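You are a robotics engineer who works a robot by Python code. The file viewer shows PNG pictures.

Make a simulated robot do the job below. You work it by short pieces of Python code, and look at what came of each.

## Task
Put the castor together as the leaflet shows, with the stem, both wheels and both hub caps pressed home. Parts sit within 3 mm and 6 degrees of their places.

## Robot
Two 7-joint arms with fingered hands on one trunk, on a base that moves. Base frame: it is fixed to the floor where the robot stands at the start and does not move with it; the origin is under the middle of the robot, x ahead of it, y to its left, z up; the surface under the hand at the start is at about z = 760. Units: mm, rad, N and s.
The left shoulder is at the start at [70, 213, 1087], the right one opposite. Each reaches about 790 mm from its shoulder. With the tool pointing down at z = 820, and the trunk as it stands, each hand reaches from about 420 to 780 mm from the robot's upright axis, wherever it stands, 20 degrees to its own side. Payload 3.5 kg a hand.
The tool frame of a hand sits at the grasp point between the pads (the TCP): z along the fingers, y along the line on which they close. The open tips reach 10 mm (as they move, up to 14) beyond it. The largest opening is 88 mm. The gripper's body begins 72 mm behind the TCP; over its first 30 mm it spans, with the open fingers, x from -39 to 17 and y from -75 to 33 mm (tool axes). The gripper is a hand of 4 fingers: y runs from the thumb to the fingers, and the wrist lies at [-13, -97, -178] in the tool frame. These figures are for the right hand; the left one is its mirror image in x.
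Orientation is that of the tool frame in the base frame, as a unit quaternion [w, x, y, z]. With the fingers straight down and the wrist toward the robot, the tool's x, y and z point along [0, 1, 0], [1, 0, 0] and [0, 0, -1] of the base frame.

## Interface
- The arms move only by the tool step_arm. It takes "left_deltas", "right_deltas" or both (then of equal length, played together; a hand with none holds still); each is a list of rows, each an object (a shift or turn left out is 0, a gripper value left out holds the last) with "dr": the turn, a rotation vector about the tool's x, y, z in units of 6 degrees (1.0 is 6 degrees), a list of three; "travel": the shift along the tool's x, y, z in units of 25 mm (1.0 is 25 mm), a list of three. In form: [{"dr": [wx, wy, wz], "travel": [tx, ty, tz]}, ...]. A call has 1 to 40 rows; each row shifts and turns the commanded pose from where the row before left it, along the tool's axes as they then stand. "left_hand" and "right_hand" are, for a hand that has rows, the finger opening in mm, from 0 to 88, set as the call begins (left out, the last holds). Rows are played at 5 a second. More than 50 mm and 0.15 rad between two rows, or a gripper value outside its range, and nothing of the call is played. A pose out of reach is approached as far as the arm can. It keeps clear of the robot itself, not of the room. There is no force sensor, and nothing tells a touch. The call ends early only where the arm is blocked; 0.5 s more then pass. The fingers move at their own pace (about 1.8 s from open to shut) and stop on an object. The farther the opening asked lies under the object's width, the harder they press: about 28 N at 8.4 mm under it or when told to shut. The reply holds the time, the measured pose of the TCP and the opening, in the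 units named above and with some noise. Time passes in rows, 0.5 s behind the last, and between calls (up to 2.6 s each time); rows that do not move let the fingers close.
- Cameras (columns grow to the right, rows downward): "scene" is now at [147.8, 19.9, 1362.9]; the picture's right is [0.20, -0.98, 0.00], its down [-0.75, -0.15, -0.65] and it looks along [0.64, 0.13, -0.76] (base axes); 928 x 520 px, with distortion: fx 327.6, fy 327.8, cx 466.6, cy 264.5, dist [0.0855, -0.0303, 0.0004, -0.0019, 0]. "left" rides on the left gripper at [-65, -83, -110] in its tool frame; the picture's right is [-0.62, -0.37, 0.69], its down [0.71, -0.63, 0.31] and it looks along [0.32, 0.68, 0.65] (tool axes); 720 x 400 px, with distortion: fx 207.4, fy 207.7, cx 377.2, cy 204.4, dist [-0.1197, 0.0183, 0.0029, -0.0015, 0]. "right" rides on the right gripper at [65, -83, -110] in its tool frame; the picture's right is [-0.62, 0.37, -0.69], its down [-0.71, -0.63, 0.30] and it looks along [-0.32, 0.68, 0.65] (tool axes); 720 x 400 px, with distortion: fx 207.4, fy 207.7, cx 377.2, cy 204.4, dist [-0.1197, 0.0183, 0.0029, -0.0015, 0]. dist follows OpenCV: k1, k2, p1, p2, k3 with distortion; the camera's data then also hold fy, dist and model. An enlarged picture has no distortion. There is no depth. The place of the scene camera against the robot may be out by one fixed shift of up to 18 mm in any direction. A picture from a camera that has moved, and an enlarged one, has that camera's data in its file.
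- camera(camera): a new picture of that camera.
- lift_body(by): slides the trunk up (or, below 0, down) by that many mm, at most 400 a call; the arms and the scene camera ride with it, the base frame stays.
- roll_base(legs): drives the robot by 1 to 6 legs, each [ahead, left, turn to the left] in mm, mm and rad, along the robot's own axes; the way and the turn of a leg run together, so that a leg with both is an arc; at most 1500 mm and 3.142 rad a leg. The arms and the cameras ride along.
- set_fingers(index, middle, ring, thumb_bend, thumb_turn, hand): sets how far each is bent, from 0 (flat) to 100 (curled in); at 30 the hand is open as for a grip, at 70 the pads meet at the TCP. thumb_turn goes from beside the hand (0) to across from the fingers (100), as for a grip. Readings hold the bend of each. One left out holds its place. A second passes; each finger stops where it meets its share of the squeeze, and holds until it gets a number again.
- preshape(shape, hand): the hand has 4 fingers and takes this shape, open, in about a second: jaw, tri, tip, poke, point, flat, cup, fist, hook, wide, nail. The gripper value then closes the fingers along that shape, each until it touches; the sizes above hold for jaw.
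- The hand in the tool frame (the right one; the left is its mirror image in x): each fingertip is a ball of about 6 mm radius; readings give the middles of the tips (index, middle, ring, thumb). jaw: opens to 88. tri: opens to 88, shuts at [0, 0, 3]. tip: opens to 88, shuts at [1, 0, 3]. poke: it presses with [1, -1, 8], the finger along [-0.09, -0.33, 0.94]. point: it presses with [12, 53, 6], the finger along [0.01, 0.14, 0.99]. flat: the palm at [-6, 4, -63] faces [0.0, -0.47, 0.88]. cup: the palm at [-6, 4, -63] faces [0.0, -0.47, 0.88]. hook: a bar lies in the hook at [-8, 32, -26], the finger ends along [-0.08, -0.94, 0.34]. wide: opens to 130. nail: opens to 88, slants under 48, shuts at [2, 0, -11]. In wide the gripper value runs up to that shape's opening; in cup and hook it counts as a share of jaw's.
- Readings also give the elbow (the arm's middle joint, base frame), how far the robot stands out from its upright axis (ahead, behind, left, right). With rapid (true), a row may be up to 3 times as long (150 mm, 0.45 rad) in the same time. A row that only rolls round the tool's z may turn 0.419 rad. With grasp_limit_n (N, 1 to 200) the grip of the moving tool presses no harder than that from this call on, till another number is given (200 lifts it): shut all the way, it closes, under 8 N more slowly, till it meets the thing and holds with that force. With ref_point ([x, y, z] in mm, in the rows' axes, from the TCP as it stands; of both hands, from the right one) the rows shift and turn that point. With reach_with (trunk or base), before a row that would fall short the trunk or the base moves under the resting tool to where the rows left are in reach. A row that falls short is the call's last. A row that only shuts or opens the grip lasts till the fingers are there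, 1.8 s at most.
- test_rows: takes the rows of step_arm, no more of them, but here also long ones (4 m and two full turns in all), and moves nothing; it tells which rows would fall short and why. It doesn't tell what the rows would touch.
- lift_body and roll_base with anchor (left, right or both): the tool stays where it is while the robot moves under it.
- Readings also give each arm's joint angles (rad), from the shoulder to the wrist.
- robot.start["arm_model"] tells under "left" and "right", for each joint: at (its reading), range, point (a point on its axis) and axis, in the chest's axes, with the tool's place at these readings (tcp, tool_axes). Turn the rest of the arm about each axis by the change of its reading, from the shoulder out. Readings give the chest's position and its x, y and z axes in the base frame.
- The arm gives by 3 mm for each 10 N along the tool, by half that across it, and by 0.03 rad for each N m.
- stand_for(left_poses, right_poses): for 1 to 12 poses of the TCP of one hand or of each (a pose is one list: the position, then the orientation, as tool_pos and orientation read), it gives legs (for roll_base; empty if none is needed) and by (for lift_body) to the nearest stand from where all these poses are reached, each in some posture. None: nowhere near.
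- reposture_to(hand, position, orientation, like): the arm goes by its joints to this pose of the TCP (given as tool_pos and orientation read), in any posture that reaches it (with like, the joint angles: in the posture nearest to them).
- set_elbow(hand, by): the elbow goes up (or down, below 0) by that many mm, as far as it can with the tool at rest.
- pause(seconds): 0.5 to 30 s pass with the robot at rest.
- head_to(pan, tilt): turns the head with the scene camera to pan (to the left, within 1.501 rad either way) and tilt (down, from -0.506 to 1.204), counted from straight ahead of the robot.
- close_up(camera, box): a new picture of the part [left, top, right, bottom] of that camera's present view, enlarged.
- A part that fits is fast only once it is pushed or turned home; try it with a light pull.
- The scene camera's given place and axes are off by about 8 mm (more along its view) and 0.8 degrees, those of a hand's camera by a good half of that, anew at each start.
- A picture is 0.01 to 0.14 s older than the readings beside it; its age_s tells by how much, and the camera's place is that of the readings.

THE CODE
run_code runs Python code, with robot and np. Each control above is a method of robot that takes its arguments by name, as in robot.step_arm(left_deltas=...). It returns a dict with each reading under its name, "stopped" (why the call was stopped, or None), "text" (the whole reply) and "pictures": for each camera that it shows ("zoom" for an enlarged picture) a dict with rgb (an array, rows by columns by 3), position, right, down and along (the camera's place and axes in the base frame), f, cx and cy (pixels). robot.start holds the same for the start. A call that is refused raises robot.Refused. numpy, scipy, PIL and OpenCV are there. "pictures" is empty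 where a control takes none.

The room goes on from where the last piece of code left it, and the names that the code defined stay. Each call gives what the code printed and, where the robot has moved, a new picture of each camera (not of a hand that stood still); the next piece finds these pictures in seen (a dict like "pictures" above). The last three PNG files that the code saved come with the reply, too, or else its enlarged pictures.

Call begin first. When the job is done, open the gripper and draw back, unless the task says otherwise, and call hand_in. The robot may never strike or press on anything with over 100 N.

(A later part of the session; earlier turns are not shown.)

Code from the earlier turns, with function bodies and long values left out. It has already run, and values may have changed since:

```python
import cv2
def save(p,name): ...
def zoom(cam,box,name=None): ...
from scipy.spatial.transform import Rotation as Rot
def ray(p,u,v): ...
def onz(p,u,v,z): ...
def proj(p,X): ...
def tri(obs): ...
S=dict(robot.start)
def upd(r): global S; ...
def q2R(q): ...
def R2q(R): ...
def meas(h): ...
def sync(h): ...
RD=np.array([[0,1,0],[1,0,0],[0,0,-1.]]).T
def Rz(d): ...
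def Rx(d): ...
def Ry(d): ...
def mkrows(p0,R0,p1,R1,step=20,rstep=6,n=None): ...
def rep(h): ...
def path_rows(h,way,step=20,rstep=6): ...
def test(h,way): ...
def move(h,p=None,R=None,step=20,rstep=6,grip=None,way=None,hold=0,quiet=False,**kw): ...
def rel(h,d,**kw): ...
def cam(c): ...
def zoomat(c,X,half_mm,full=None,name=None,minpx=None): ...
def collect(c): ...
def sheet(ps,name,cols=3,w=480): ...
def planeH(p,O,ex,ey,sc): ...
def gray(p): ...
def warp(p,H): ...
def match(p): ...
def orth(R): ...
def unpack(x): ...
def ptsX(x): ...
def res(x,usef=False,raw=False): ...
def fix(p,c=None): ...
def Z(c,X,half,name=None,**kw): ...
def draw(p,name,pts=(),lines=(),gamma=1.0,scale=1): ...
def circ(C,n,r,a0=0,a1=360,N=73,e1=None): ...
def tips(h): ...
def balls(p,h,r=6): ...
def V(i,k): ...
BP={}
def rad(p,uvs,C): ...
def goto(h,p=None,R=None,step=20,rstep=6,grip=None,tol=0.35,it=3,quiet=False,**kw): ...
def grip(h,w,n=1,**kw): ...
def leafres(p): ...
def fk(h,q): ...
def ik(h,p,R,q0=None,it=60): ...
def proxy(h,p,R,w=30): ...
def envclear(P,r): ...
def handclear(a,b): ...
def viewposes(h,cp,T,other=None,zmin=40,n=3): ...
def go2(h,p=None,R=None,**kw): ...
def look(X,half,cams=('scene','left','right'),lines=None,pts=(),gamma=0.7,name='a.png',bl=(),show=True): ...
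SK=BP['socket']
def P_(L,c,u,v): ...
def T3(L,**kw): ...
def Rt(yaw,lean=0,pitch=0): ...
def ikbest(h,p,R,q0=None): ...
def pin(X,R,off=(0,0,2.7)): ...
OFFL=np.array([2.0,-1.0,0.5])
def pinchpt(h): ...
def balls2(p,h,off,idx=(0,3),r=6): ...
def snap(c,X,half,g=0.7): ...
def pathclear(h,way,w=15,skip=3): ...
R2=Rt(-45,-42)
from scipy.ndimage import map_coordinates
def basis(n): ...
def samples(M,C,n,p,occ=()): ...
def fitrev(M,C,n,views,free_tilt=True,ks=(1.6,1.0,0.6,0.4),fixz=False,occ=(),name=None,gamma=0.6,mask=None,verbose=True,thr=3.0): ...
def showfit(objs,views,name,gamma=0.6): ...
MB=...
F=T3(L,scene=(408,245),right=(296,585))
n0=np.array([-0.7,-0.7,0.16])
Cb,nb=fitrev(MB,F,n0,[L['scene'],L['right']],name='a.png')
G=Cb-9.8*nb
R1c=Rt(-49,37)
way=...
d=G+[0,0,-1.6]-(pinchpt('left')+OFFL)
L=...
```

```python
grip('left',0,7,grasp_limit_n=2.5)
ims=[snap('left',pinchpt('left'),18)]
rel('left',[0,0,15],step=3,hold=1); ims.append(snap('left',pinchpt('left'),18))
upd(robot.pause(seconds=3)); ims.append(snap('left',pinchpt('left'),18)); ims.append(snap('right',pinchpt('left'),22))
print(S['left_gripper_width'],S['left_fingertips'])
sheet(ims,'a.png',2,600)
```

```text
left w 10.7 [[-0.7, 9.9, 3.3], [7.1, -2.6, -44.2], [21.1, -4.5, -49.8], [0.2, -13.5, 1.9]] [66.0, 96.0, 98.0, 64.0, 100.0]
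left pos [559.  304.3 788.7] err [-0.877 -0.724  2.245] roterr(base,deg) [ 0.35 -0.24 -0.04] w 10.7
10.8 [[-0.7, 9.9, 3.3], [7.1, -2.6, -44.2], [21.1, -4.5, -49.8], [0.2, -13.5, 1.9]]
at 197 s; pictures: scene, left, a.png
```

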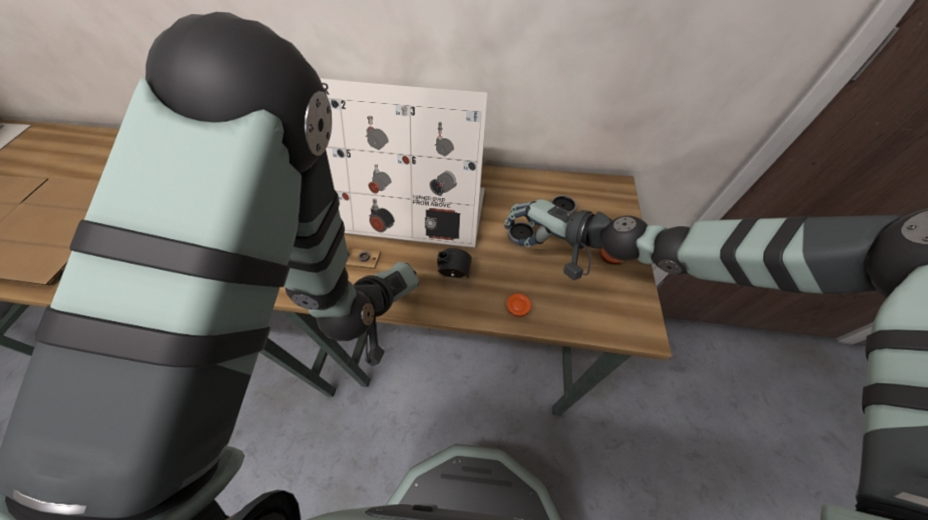

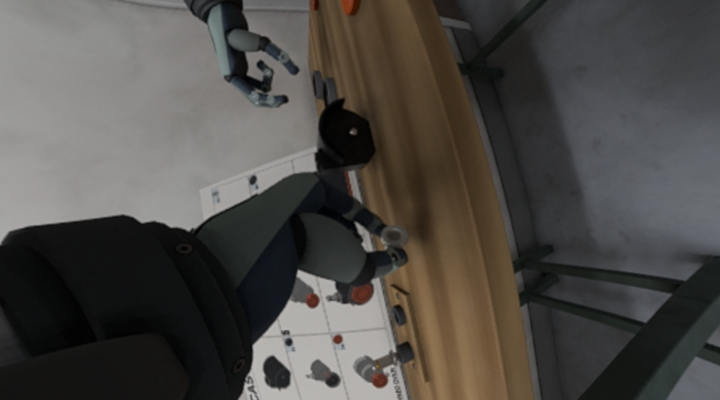

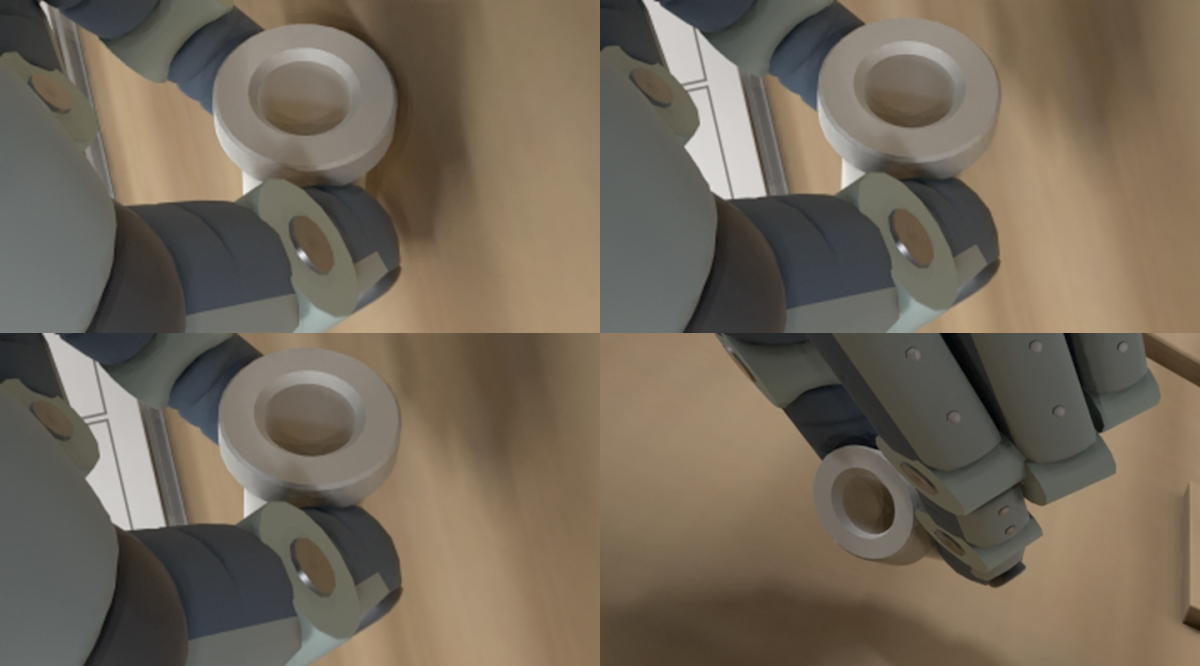

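```python
Rs=Rt(-15,-44.6); Q=np.array([565,300,797.])
way=[(pin(Q,Rt(-35,0)),Rt(-35,0)),(pin(Q,Rs),Rs)]
print(pathclear('left',way),test('left',way+[(pin(Q+[0,0,55],Rs),Rs),(pin(SK+[0,0,25],Rs),Rs),(pin(SK+[0,0,5],Rs),Rs)])[:60])
for w_ in way: move('left',*w_,step=10,rstep=4,hold=1)
Cg=pinchpt('left')+OFFL+[0,0,9.8]
L=look(Cg-[0,0,10],22,show=False)
Cb,nb=fitrev(MB,Cg,[0,0,1],[L['scene'],L['right']],ks=(3,2,1.2,0.6,0.4))
showfit([(MB,Cb,nb)],list(L.values()),'a.png')
```

```text
[[33.0, 101.0], [33.0, 89.0]] every row is in reach
left fingertips at the last pose, as n
left pos [565.4 299.9 800.5] err [ 0.4 -0.1  0.8] roterr(base,deg) [ 0.41 -0.04 -0.08] w 10.8
left pos [565.4 301.3 799.4] err [-0.091 -0.531  0.478] roterr(base,deg) [-0.08  0.01 -0.19] w 10.8
fit C [563.71 295.53 809.52] n [ 0.009 -0.065  0.998] inl 198 / 289
at 203 s; pictures: scene, left, a.png
```

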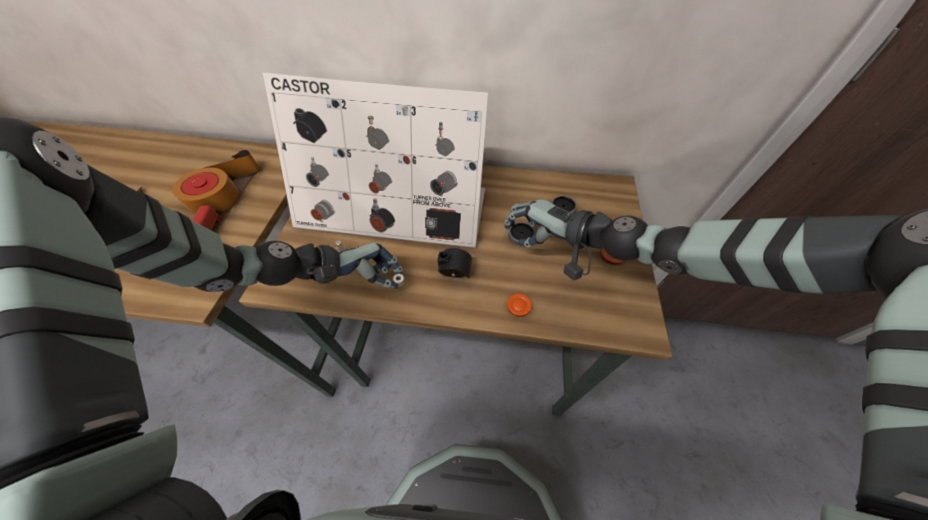

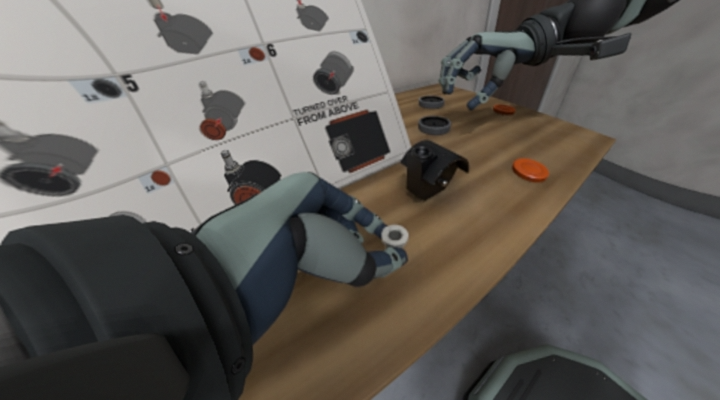

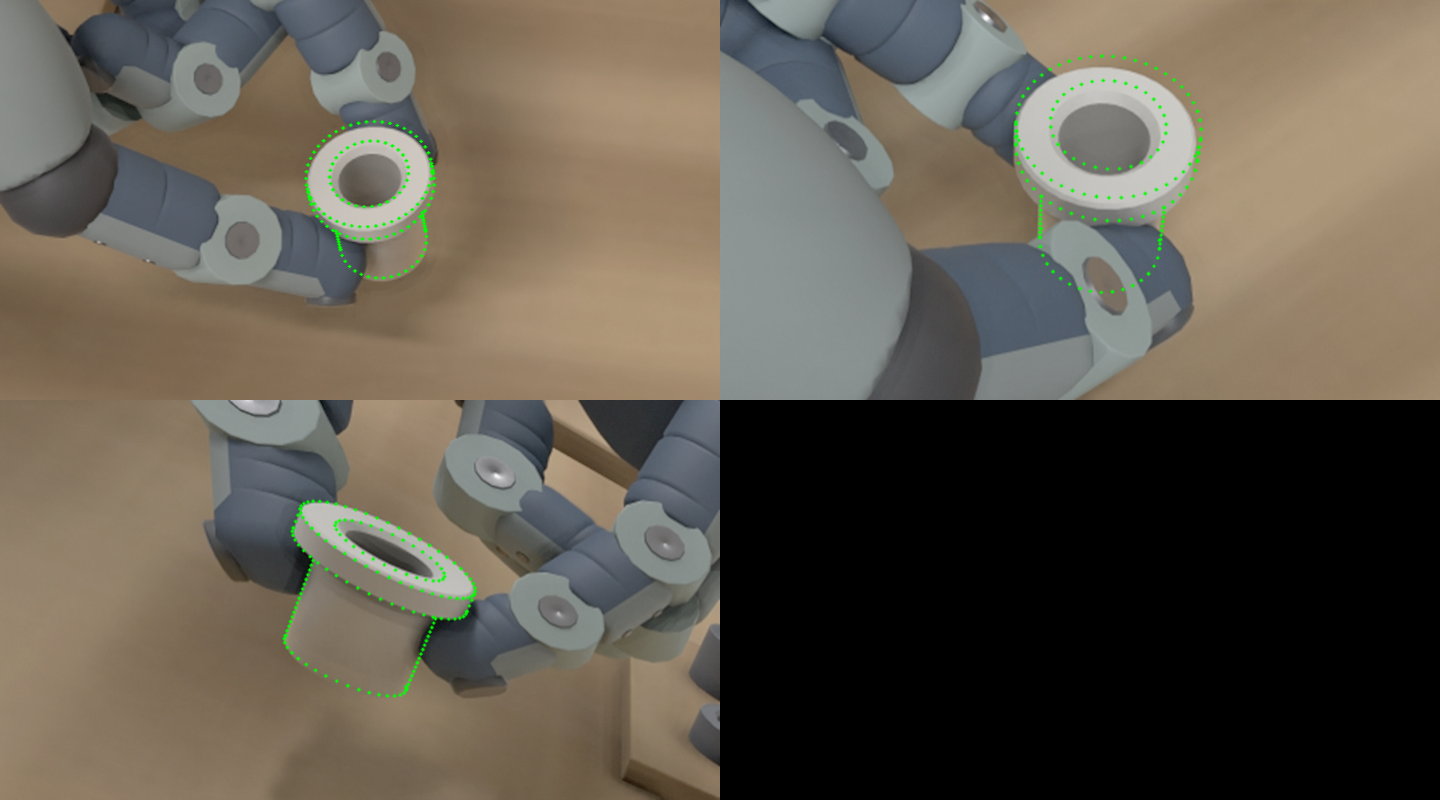

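```python
def edgeobs(M,C,n,p,k,occ=(),mask=None,thr=3.0):
    if 'blur' not in p: p['blur']=cv2.GaussianBlur(((np.asarray(p['rgb'])/255.)**0.6*255).astype('float32'),(0,0),1.0)
    im=p['blur'];X,T=samples(M,C,n,p,occ)
    if mask is not None: m_=mask(p,X);X=X[m_];T=T[m_]
    if len(X)<2: return np.zeros((0,3)),np.zeros((0,3)),np.zeros(0),np.zeros(0)
    uv=proj(p,X);d=X-p['position'];d/=np.linalg.norm(d,axis=1)[:,None];N=np.cross(T,d);N/=np.linalg.norm(N,axis=1)[:,None]+1e-9
    du=proj(p,X+N)-uv;ts=np.linspace(-k-0.3,k+0.3,41);q=uv[:,None]+du[:,None]*ts[None,:,None]
    prof=np.stack([map_coordinates(im[...,c],[q[...,1],q[...,0]],order=1,mode='nearest') for c in range(3)],-1)
    g=np.linalg.norm(np.gradient(prof,axis=1),axis=2)/((ts[1]-ts[0])*np.linalg.norm(du,axis=1))[:,None]
    pk=(g>=np.roll(g,1,1))&(g>=np.roll(g,-1,1));pk[:,[0,-1]]=False
    sc_=np.minimum(g,25)*pk*np.exp(-0.5*(ts/k)**2);j=sc_.argmax(1);gi=g[np.arange(len(j)),j]
    ok=(sc_.max(1)>0)&(gi>thr)&(uv[:,0]>2)&(uv[:,1]>2)&(uv[:,0]<im.shape[1]-3)&(uv[:,1]<im.shape[0]-3)
    return X[ok],N[ok],ts[j][ok],np.minimum(gi[ok]/10,1)
def fitm(objs,views,free,ks=(1.6,1.0,0.6,0.4,0.4),nuis=0.3,name=None,gamma=0.6,mask=None,thr=2.0):
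    # objs: [(M,C,n)], free: per object a string of x,y,z,t ; each view gets its own shift (prior weight nuis)
    objs=[[M,np.array(C,float),np.array(n,float)/np.linalg.norm(n)] for M,C,n in objs];views=[dict(p) for p in views];no,nv=len(objs),len(views);acc=np.zeros((nv,3))
    for k in ks:
        A=[];b=[];Wt=[];lab=[]
        for i,(M,C,n) in enumerate(objs):
            e1,e2,n=basis(n)
            for j,p in enumerate(views):
                X,N,t,w=edgeobs(M,C,n,p,k,[o for l,o in enumerate(objs) if l!=i],mask,thr)
                a=np.zeros((len(t),5*no+3*nv));m=np.cross(X-C,N);a[:,5*i:5*i+5]=np.c_[N,m@e1,m@e2];a[:,5*no+3*j:5*no+3*j+3]=-N
                A.append(a);b.append(t);Wt.append(w);lab+=[(i,j)]*len(t)
        A=np.vstack(A);b=np.concatenate(b);Wt=np.concatenate(Wt);x_=np.zeros(A.shape[1])
        rg=[v for f in free for v in [1e-3 if c in f else 1e7 for c in 'xyz']+[1 if 't' in f else 1e10]*2]+[nuis]*(3*nv)
        rhs=np.r_[np.zeros(5*no),-nuis*acc.ravel()]
        for _ in range(12):
            r=A@x_-b;w=Wt/(1+(r/(0.3*k))**2)**2;x_=np.linalg.solve((A*w[:,None]).T@A+np.diag(rg),(A*w[:,None]).T@b+rhs)
        for i,o in enumerate(objs):
            e1,e2,n=basis(o[2]);o[1]=o[1]+x_[5*i:5*i+3];o[2]=Rot.from_rotvec(x_[5*i+3]*e1+x_[5*i+4]*e2).apply(n)
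        for j,p in enumerate(views):
            s_=x_[5*no+3*j:5*no+3*j+3];p['position']=p['position']+s_;acc[j]+=s_
    r=A@x_-b;lab=np.array(lab)
    for i,o in enumerate(objs):
        print(' obj',i,'C',o[1].round(2),'n',o[2].round(3),'inl',[f"{int((abs(r[(lab[:,0]==i)&(lab[:,1]==j)])<0.22).sum())}/{int(((lab[:,0]==i)&(lab[:,1]==j)).sum())}" for j in range(nv)])
    print(' view shifts',acc.round(1).tolist())
    if name: showfit(objs,views,name,gamma)
    return objs,views
(o,),vs=fitm([(MB,Cb,nb)],list(L.values()),['xyzt'],name='a.png')
def inhand(h,C,n):
    p,R=meas(h);return R.T@(C-p),R.T@n
def fromhand(h,ih):
    p,R=meas(h);return p+R@ih[0],R@ih[1]
IH=inhand('left',o[1],o[2]);print(IH)
def rotto(a,b):
    v=np.cross(a,b);s=np.linalg.norm(v);return Rot.from_rotvec(v/(s+1e-12)*np.arctan2(s,a@b)).as_matrix()
Rs=rotto(o[2],np.array([0,0,1.]))@meas('left')[1]
def place(ih,C,R): return np.array(C,float)-R@ih[0]
sync('left')
move('left',way=[(place(IH,[575,290,865],Rs),Rs)],step=10,rstep=4)
if S['left_gripper_width']>8: move('left',way=[(place(IH,SK+[0,0,40],Rs),Rs)],step=10)
if S['left_gripper_width']>8: go2('left',place(IH,SK+[0,0,21.5+7],Rs),Rs,step=5,hold=2)
MS=dict(circ=[(10.8,0),(7.9,0),(10.8,-2.5)],sil=[],solid=[(7.3,10.9,0,-20)])
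L=look(SK+[0,0,11],22,show=False)
objs,vs=fitm([(MS,SK,[0,0,1]),(MB,*fromhand('left',IH))],list(L.values()),['xyz','xyzt'],ks=(2.5,1.6,1,0.6,0.4,0.4),name='b.png',gamma=0.55)
```

```text
obj 0 C [563.68 295.96 808.62] n [ 0.01  -0.065  0.998] inl ['118/139', '103/130', '134/164']
 view shifts [[0.0, 0.3, 0.2], [0.1, -0.1, 0.5], [-0.1, -0.2, -0.7]]
(array([-10.467,  -0.261,  -2.62 ]), array([-0.744,  0.027, -0.667]))
left pos [577.1 296.6 854.6] err [ 0.287  1.871 -0.869] roterr(base,deg) [0.35 0.06 0.03] w 10.8
left pos [619.8 218.6 853.9] err [ 1.42  -1.22   1.261] roterr(base,deg) [ 0.41 -0.03  0.06] w 10.8
left pos [618.1 219.9 840.6] err [-0.28   0.08  -0.539] roterr(base,deg) [-0.21  0.01  0.16] w 10.8
 obj 0 C [616.83 215.28 822.01] n [ 0. -0.  1.] inl ['53/81', '16/40', '62/109']
 obj 1 C [616.94 214.7  848.97] n [-0.002  0.004  1.   ] inl ['119/140', '106/130', '128/162']
 view shifts [[0.5, 0.7, 0.5], [-0.4, -0.5, 0.5], [-0.1, -0.2, -1.0]]
at 208 s; pictures: scene, left, a.png, b.png
```

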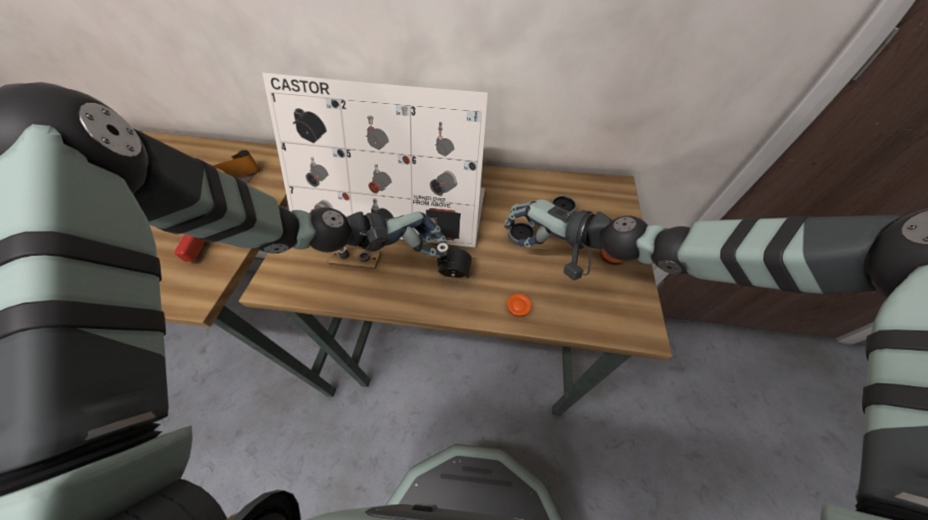

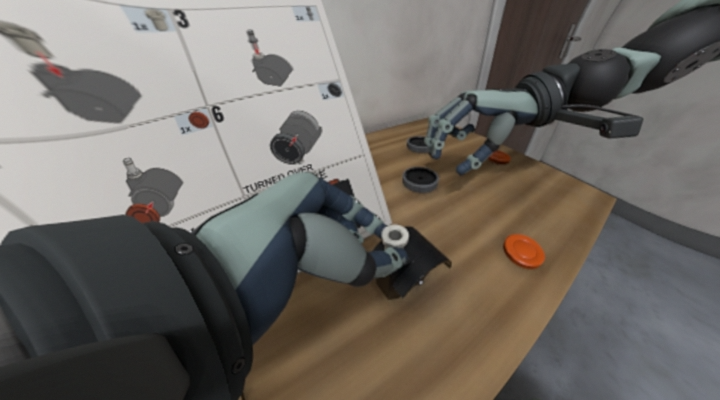

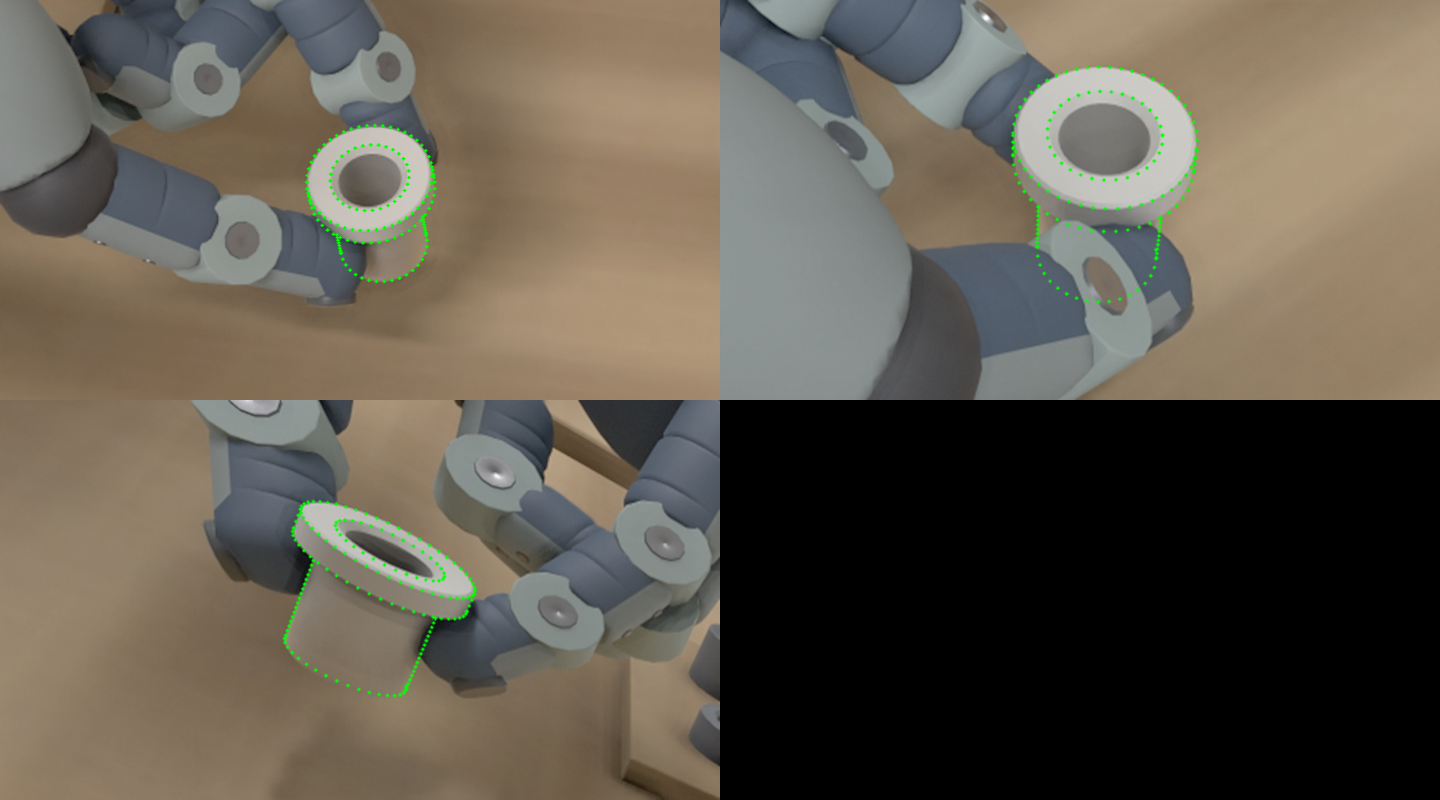

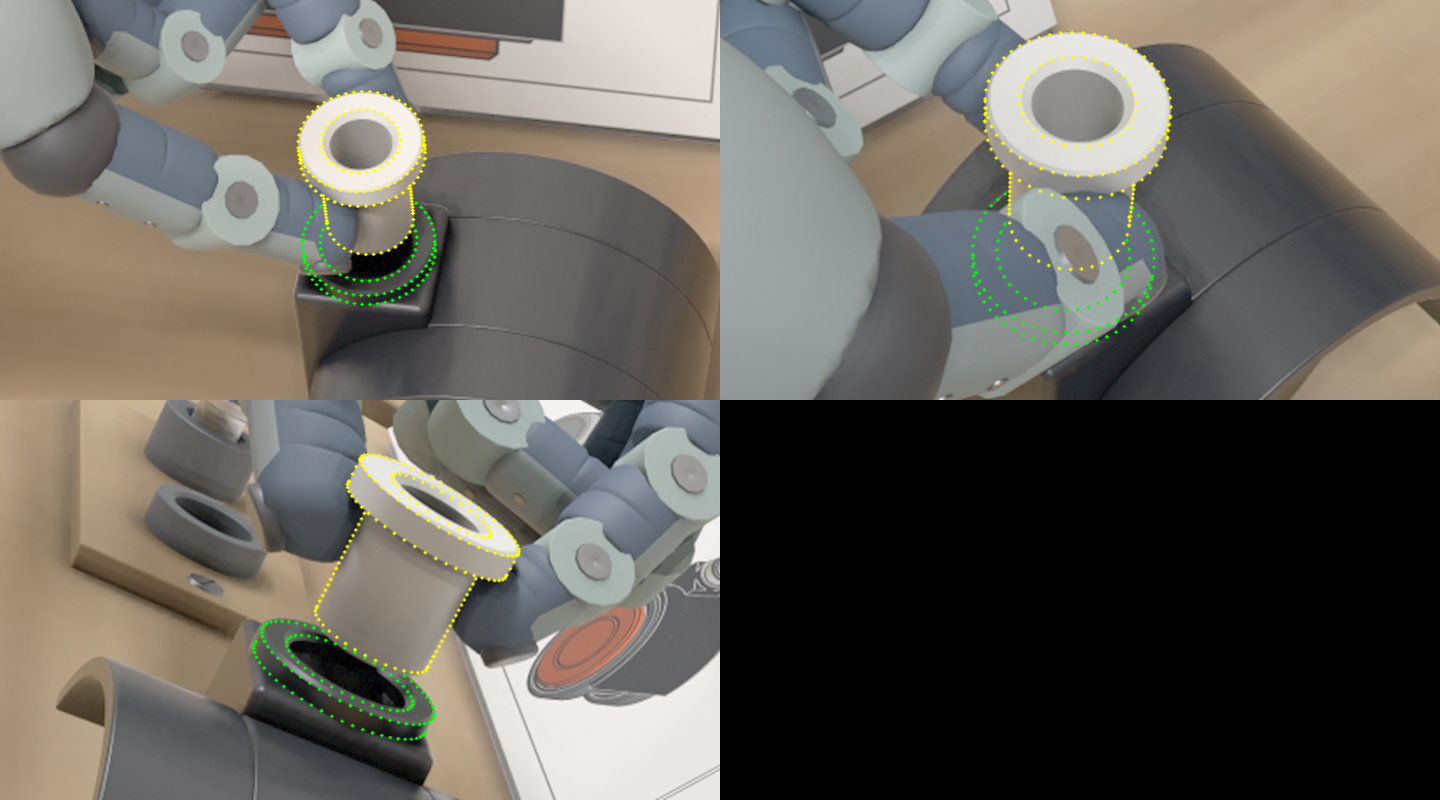

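```python
SK=objs[0][1].copy(); IH=inhand('left',*objs[1][1:])
def mB(name='a.png',cams=('scene','right')):
    global objs,vs,L
    L=look(SK+[0,0,8],20,cams=cams,show=False)
    objs,vs=fitm([(MS,SK,[0,0,1]),(MB,*fromhand('left',IH))],list(L.values()),['xyz','xyzt'],ks=(2,1.2,0.6,0.4,0.4),name=name,gamma=0.55)
    e=objs[1][1]-21.5*objs[1][2]-objs[0][1]; print('bottom - socket',e.round(2)); return e
rel('left',[-0.1,0.6,-3.8],step=2,hold=2); e=mB()
```

```text
left pos [617.6 220.3 836.4] err [-0.68  -0.12  -0.939] roterr(base,deg) [-0.21  0.01  0.16] w 10.8
 obj 0 C [616.06 214.19 823.27] n [ 0. -0.  1.] inl ['51/79', '53/95']
 obj 1 C [615.97 214.55 845.77] n [-0.007 -0.     1.   ] inl ['105/137', '143/169']
 view shifts [[0.5, -0.0, 0.4], [-0.5, 0.0, -0.4]]
bottom - socket [0.06 0.36 1.  ]
at 209 s; pictures: scene, left, a.png
```

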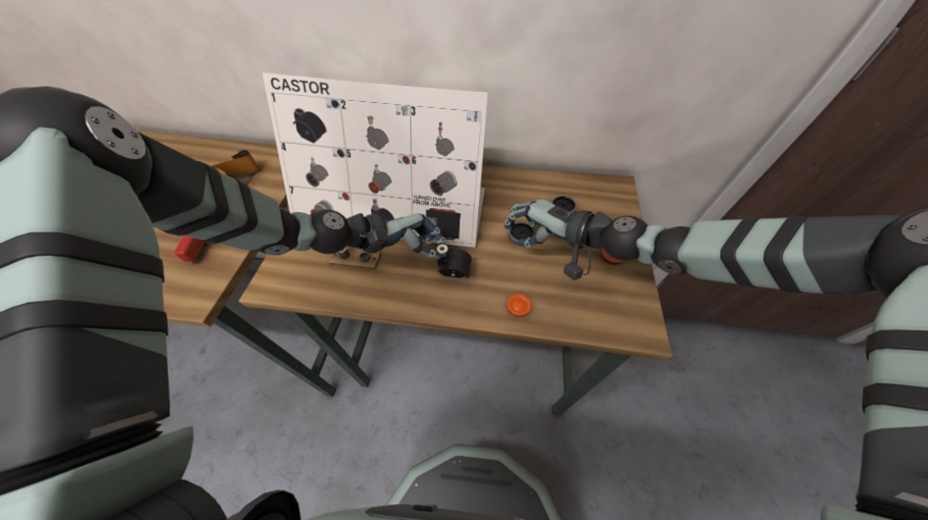

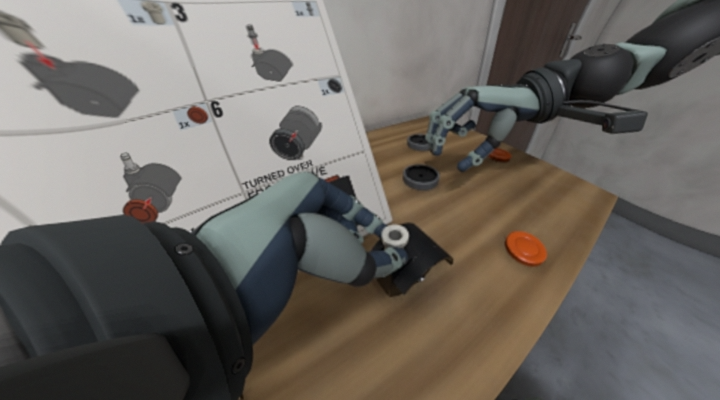

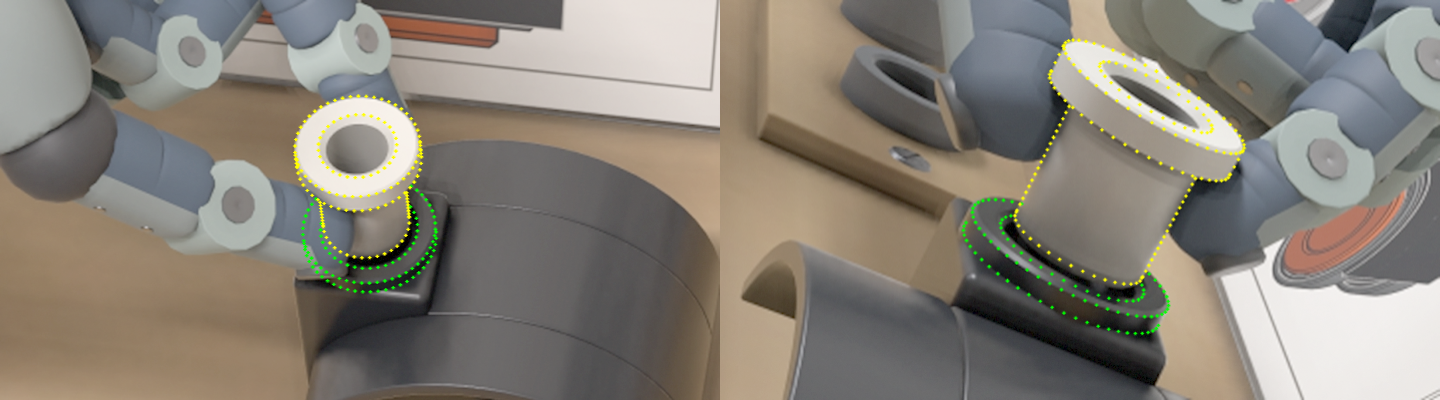

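```python
rel('left',[0,-0.2,-3.2],step=1.6,hold=2); e=mB('a.png')
if abs(e[0])<1 and abs(e[1])<1 and e[2]<-1:
    rel('left',[-e[0],-e[1],-5.2-e[2]],step=1.5,hold=2); e=mB('b.png')
```

```text
left pos [618.7 221.7 833.1] err [ 0.42   1.48  -1.039] roterr(base,deg) [-0.21  0.01  0.16] w 10.8
 obj 0 C [616.26 214.55 823.21] n [ 0. -0.  1.] inl ['28/71', '61/96']
 obj 1 C [616.59 215.08 842.42] n [0.005 0.024 1.   ] inl ['110/129', '87/117']
 view shifts [[0.2, 0.0, 0.3], [-0.2, -0.0, -0.3]]
bottom - socket [ 0.22  0.02 -2.28]
left pos [617.3 221.7 830. ] err [-0.757  1.499 -1.22 ] roterr(base,deg) [-0.21  0.01  0.16] w 10.8
 obj 0 C [615.88 215.22 822.81] n [ 0. -0.  1.] inl ['32/65', '59/93']
 obj 1 C [615.28 214.41 840.18] n [-0.002  0.005  1.   ] inl ['96/118', '124/142']
 view shifts [[0.5, -0.1, 0.4], [-0.5, 0.1, -0.4]]
bottom - socket [-0.57 -0.92 -4.13]
at 211 s; pictures: scene, left, a.png, b.png
```

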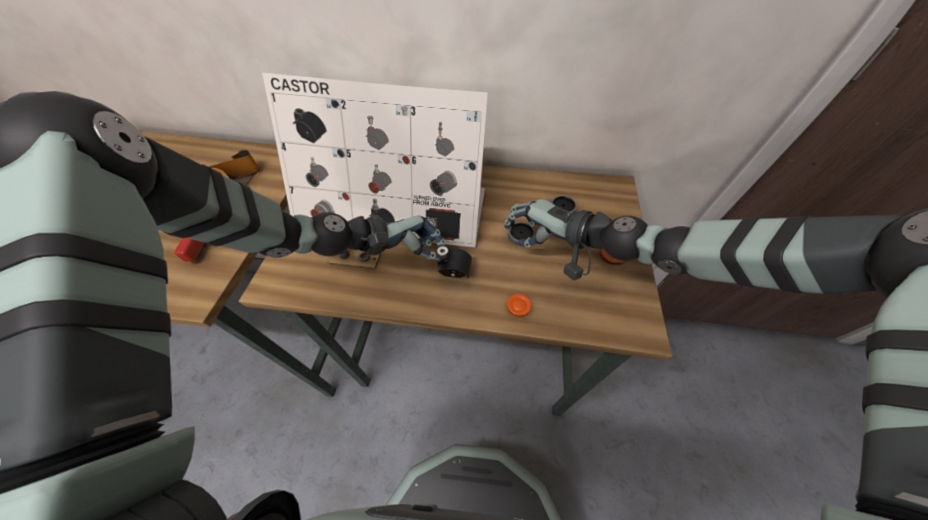

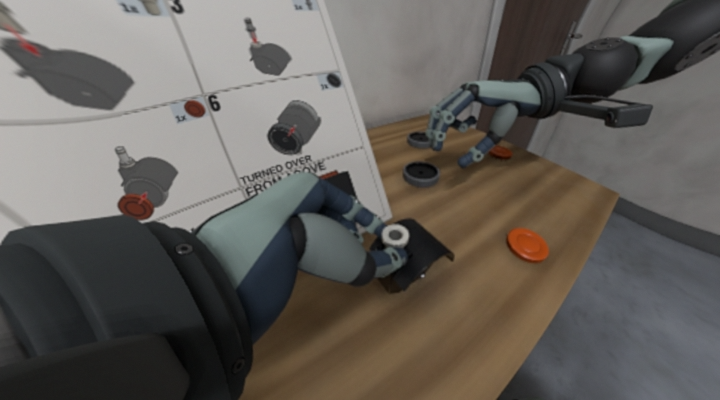

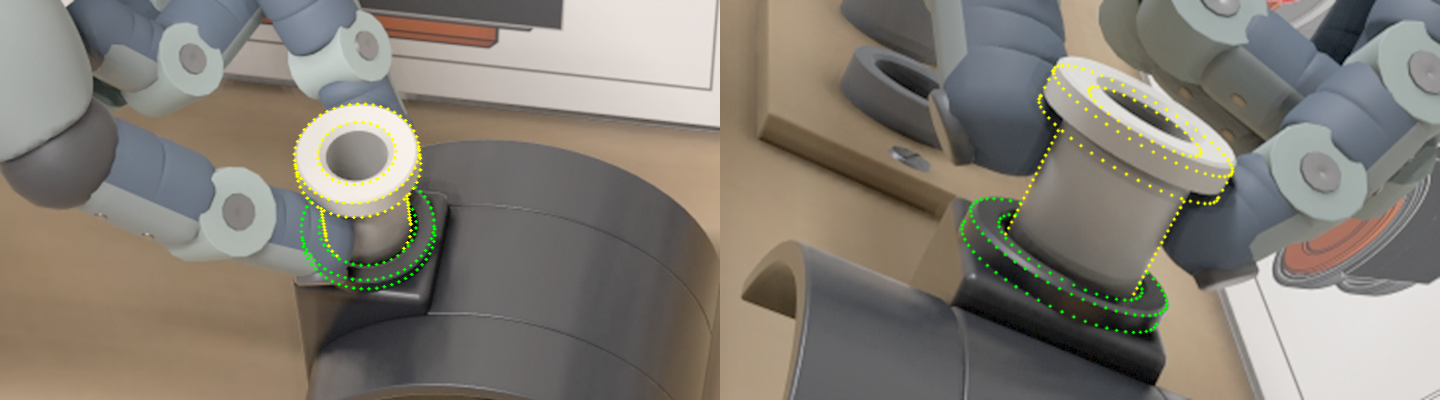

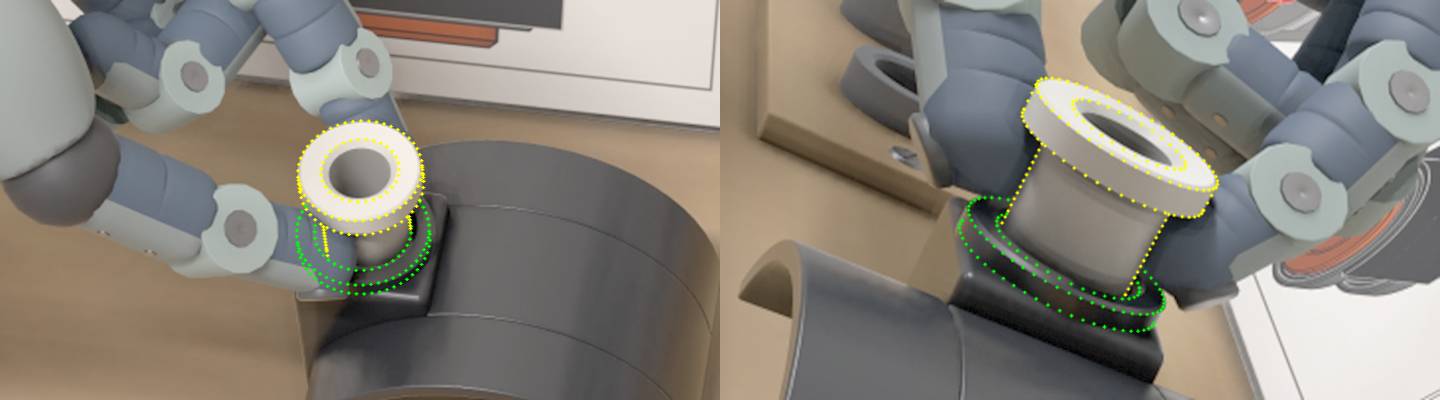

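```python
rel('left',[0.5,0,-1.3],step=1.5,hold=2); e=mB('a.png')
grip('left',17,3); upd(robot.pause(seconds=0.6)); grip('left',32,3)
L=look(SK+[0,0,4],22,name='b.png',gamma=0.55)
```

```text
left pos [618.3 221.8 828.4] err [-0.257  1.599 -1.52 ] roterr(base,deg) [-0.21  0.01  0.16] w 10.7
 obj 0 C [616.55 214.97 822.75] n [-0.  0.  1.] inl ['23/65', '42/95']
 obj 1 C [616.95 214.66 838.06] n [0.022 0.012 1.   ] inl ['102/119', '63/104']
 view shifts [[0.2, 0.0, 0.2], [-0.2, -0.0, -0.2]]
bottom - socket [-0.07 -0.57 -6.18]
left w 17.6 [[0.4, 13.5, 3.0], [7.1, -3.0, -40.9], [20.4, -6.0, -46.5], [0.1, -15.6, 3.5]] [62.0, 94.0, 96.0, 62.0, 100.0]
left w 31.7 [[0.6, 21.0, 2.4], [7.6, -2.5, -39.0], [20.4, -6.0, -46.5], [-0.2, -22.7, 2.5]] [56.0, 93.0, 95.0, 56.0, 100.0]
at 215 s; pictures: scene, left, a.png, b.png
```

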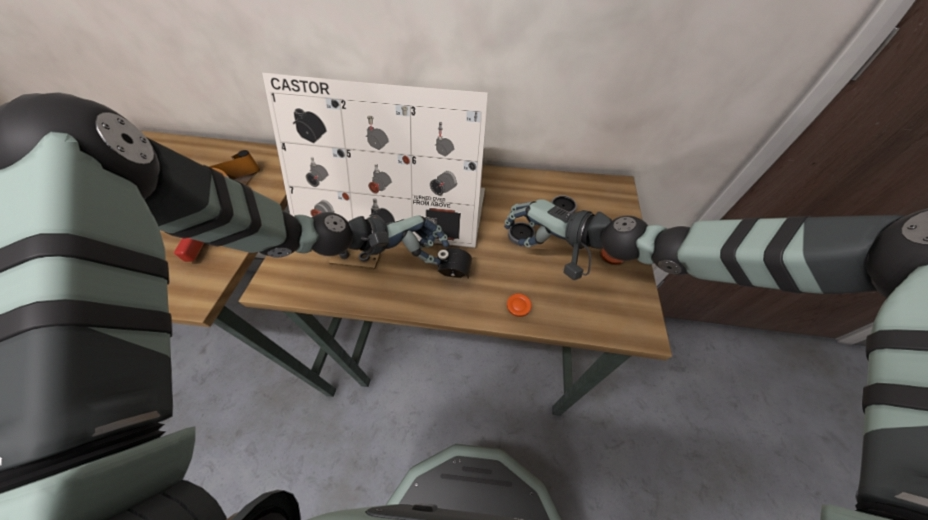

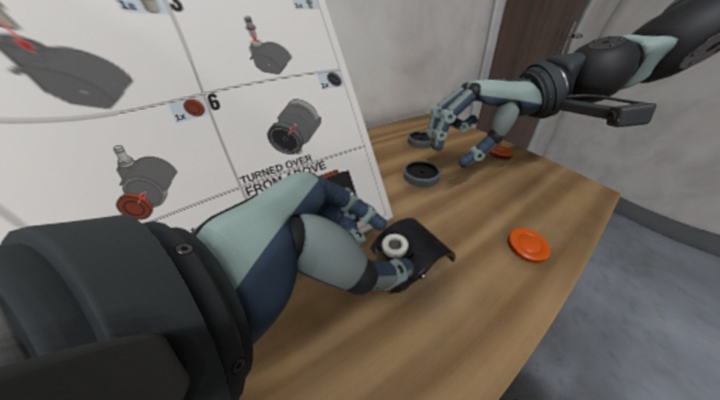

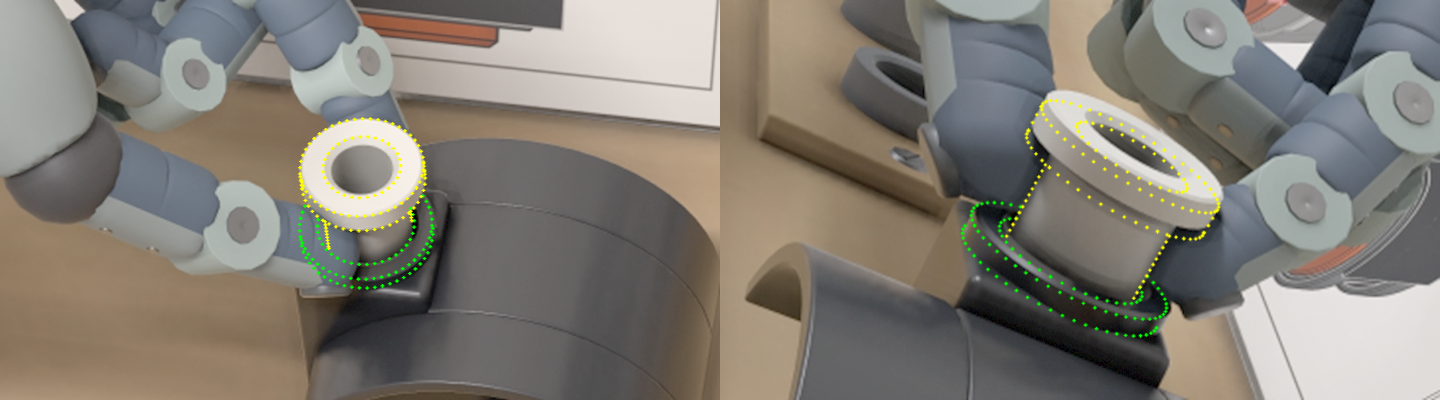

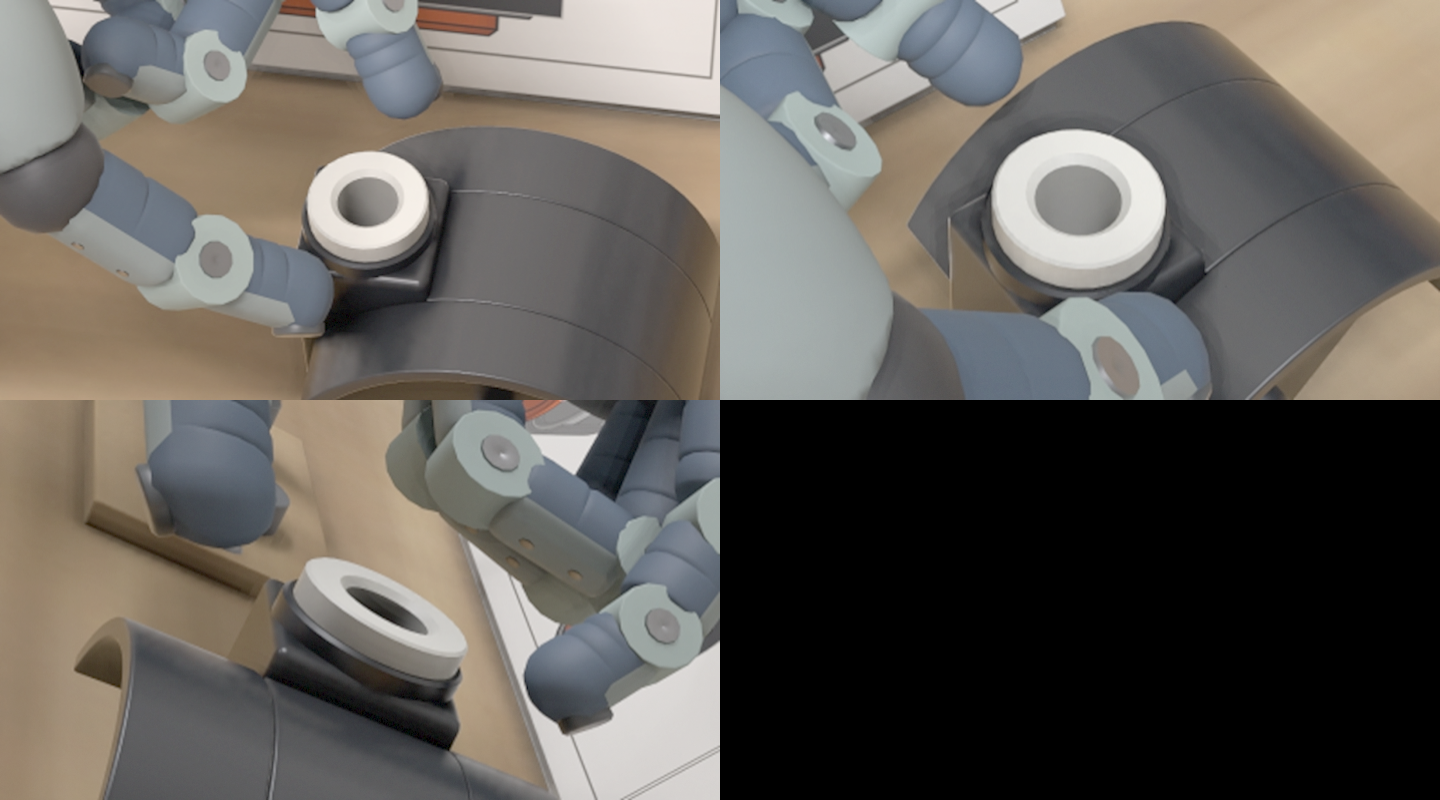

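```python
rel('left',[0,8,35],step=8,quiet=True)
ST=BP['stemtop']; RS=Rz(-35)@RD
move('left',way=[([600,320,880],Rt(-25,-20)),(pin(ST+[0,0,60],RS),RS)],grip=28)
MB2=dict(circ=[(9.9,0),(9.9,-3.8),(6.2,0)],sil=[(9.9,-0.3,-3.5)],solid=[(5,9.9,0,-3.8),(5,7,-3.8,-21.5)])
L=look(SK,20,cams=('scene','right'),show=False)
objs,vs=fitm([(MS,SK,[0,0,1]),(MB2,SK+[0,0,3.8],[0,0,1])],list(L.values()),['xyz','xyzt'],name='a.png',gamma=0.55)
BT=objs[1][1].copy()
go2('left',pin(ST+[0,0,14]-OFFL,RS),RS,step=10,hold=2)
MT=dict(circ=[(4.5,0),(5.5,-1),(8.6,-22.3),(8.6,-24.3)],sil=[(5.5,-1.5,-20),(4.7,-25,-28)],solid=[(0,5.5,-0.8,-22),(0,8.6,-22,-24.5),(0,4.7,-24.5,-44)])
L=look(ST-[0,0,10],26,show=False)
objs,vs=fitm([(MT,ST,[0,0,1])],list(L.values()),['xyzt'],name='b.png',gamma=0.8)
```

```text
left pos [632.5 436.9 870.2] err [-2.866  1.263 -2.792] roterr(base,deg) [-0.11  0.2   0.03] w 28.5
 obj 0 C [617.12 215.19 823.06] n [ 0. -0.  1.] inl ['31/57', '48/61']
 obj 1 C [616.76 214.29 826.61] n [0.017 0.027 0.999] inl ['103/109', '54/85']
 view shifts [[0.2, -0.0, 0.2], [-0.2, 0.0, -0.2]]
left pos [634.1 435.5 828.7] err [ 0.734 -1.137  2.208] roterr(base,deg) [-0.25 -0.26  0.18] w 28.5
 obj 0 C [635.12 435.79 811.28] n [0.01  0.014 1.   ] inl ['97/146', '110/145', '108/139']
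 view shifts [[-0.1, 0.2, 0.0], [0.0, -0.2, -0.0], [0.1, 0.0, 0.0]]
at 221 s; pictures: scene, left, a.png, b.png
```

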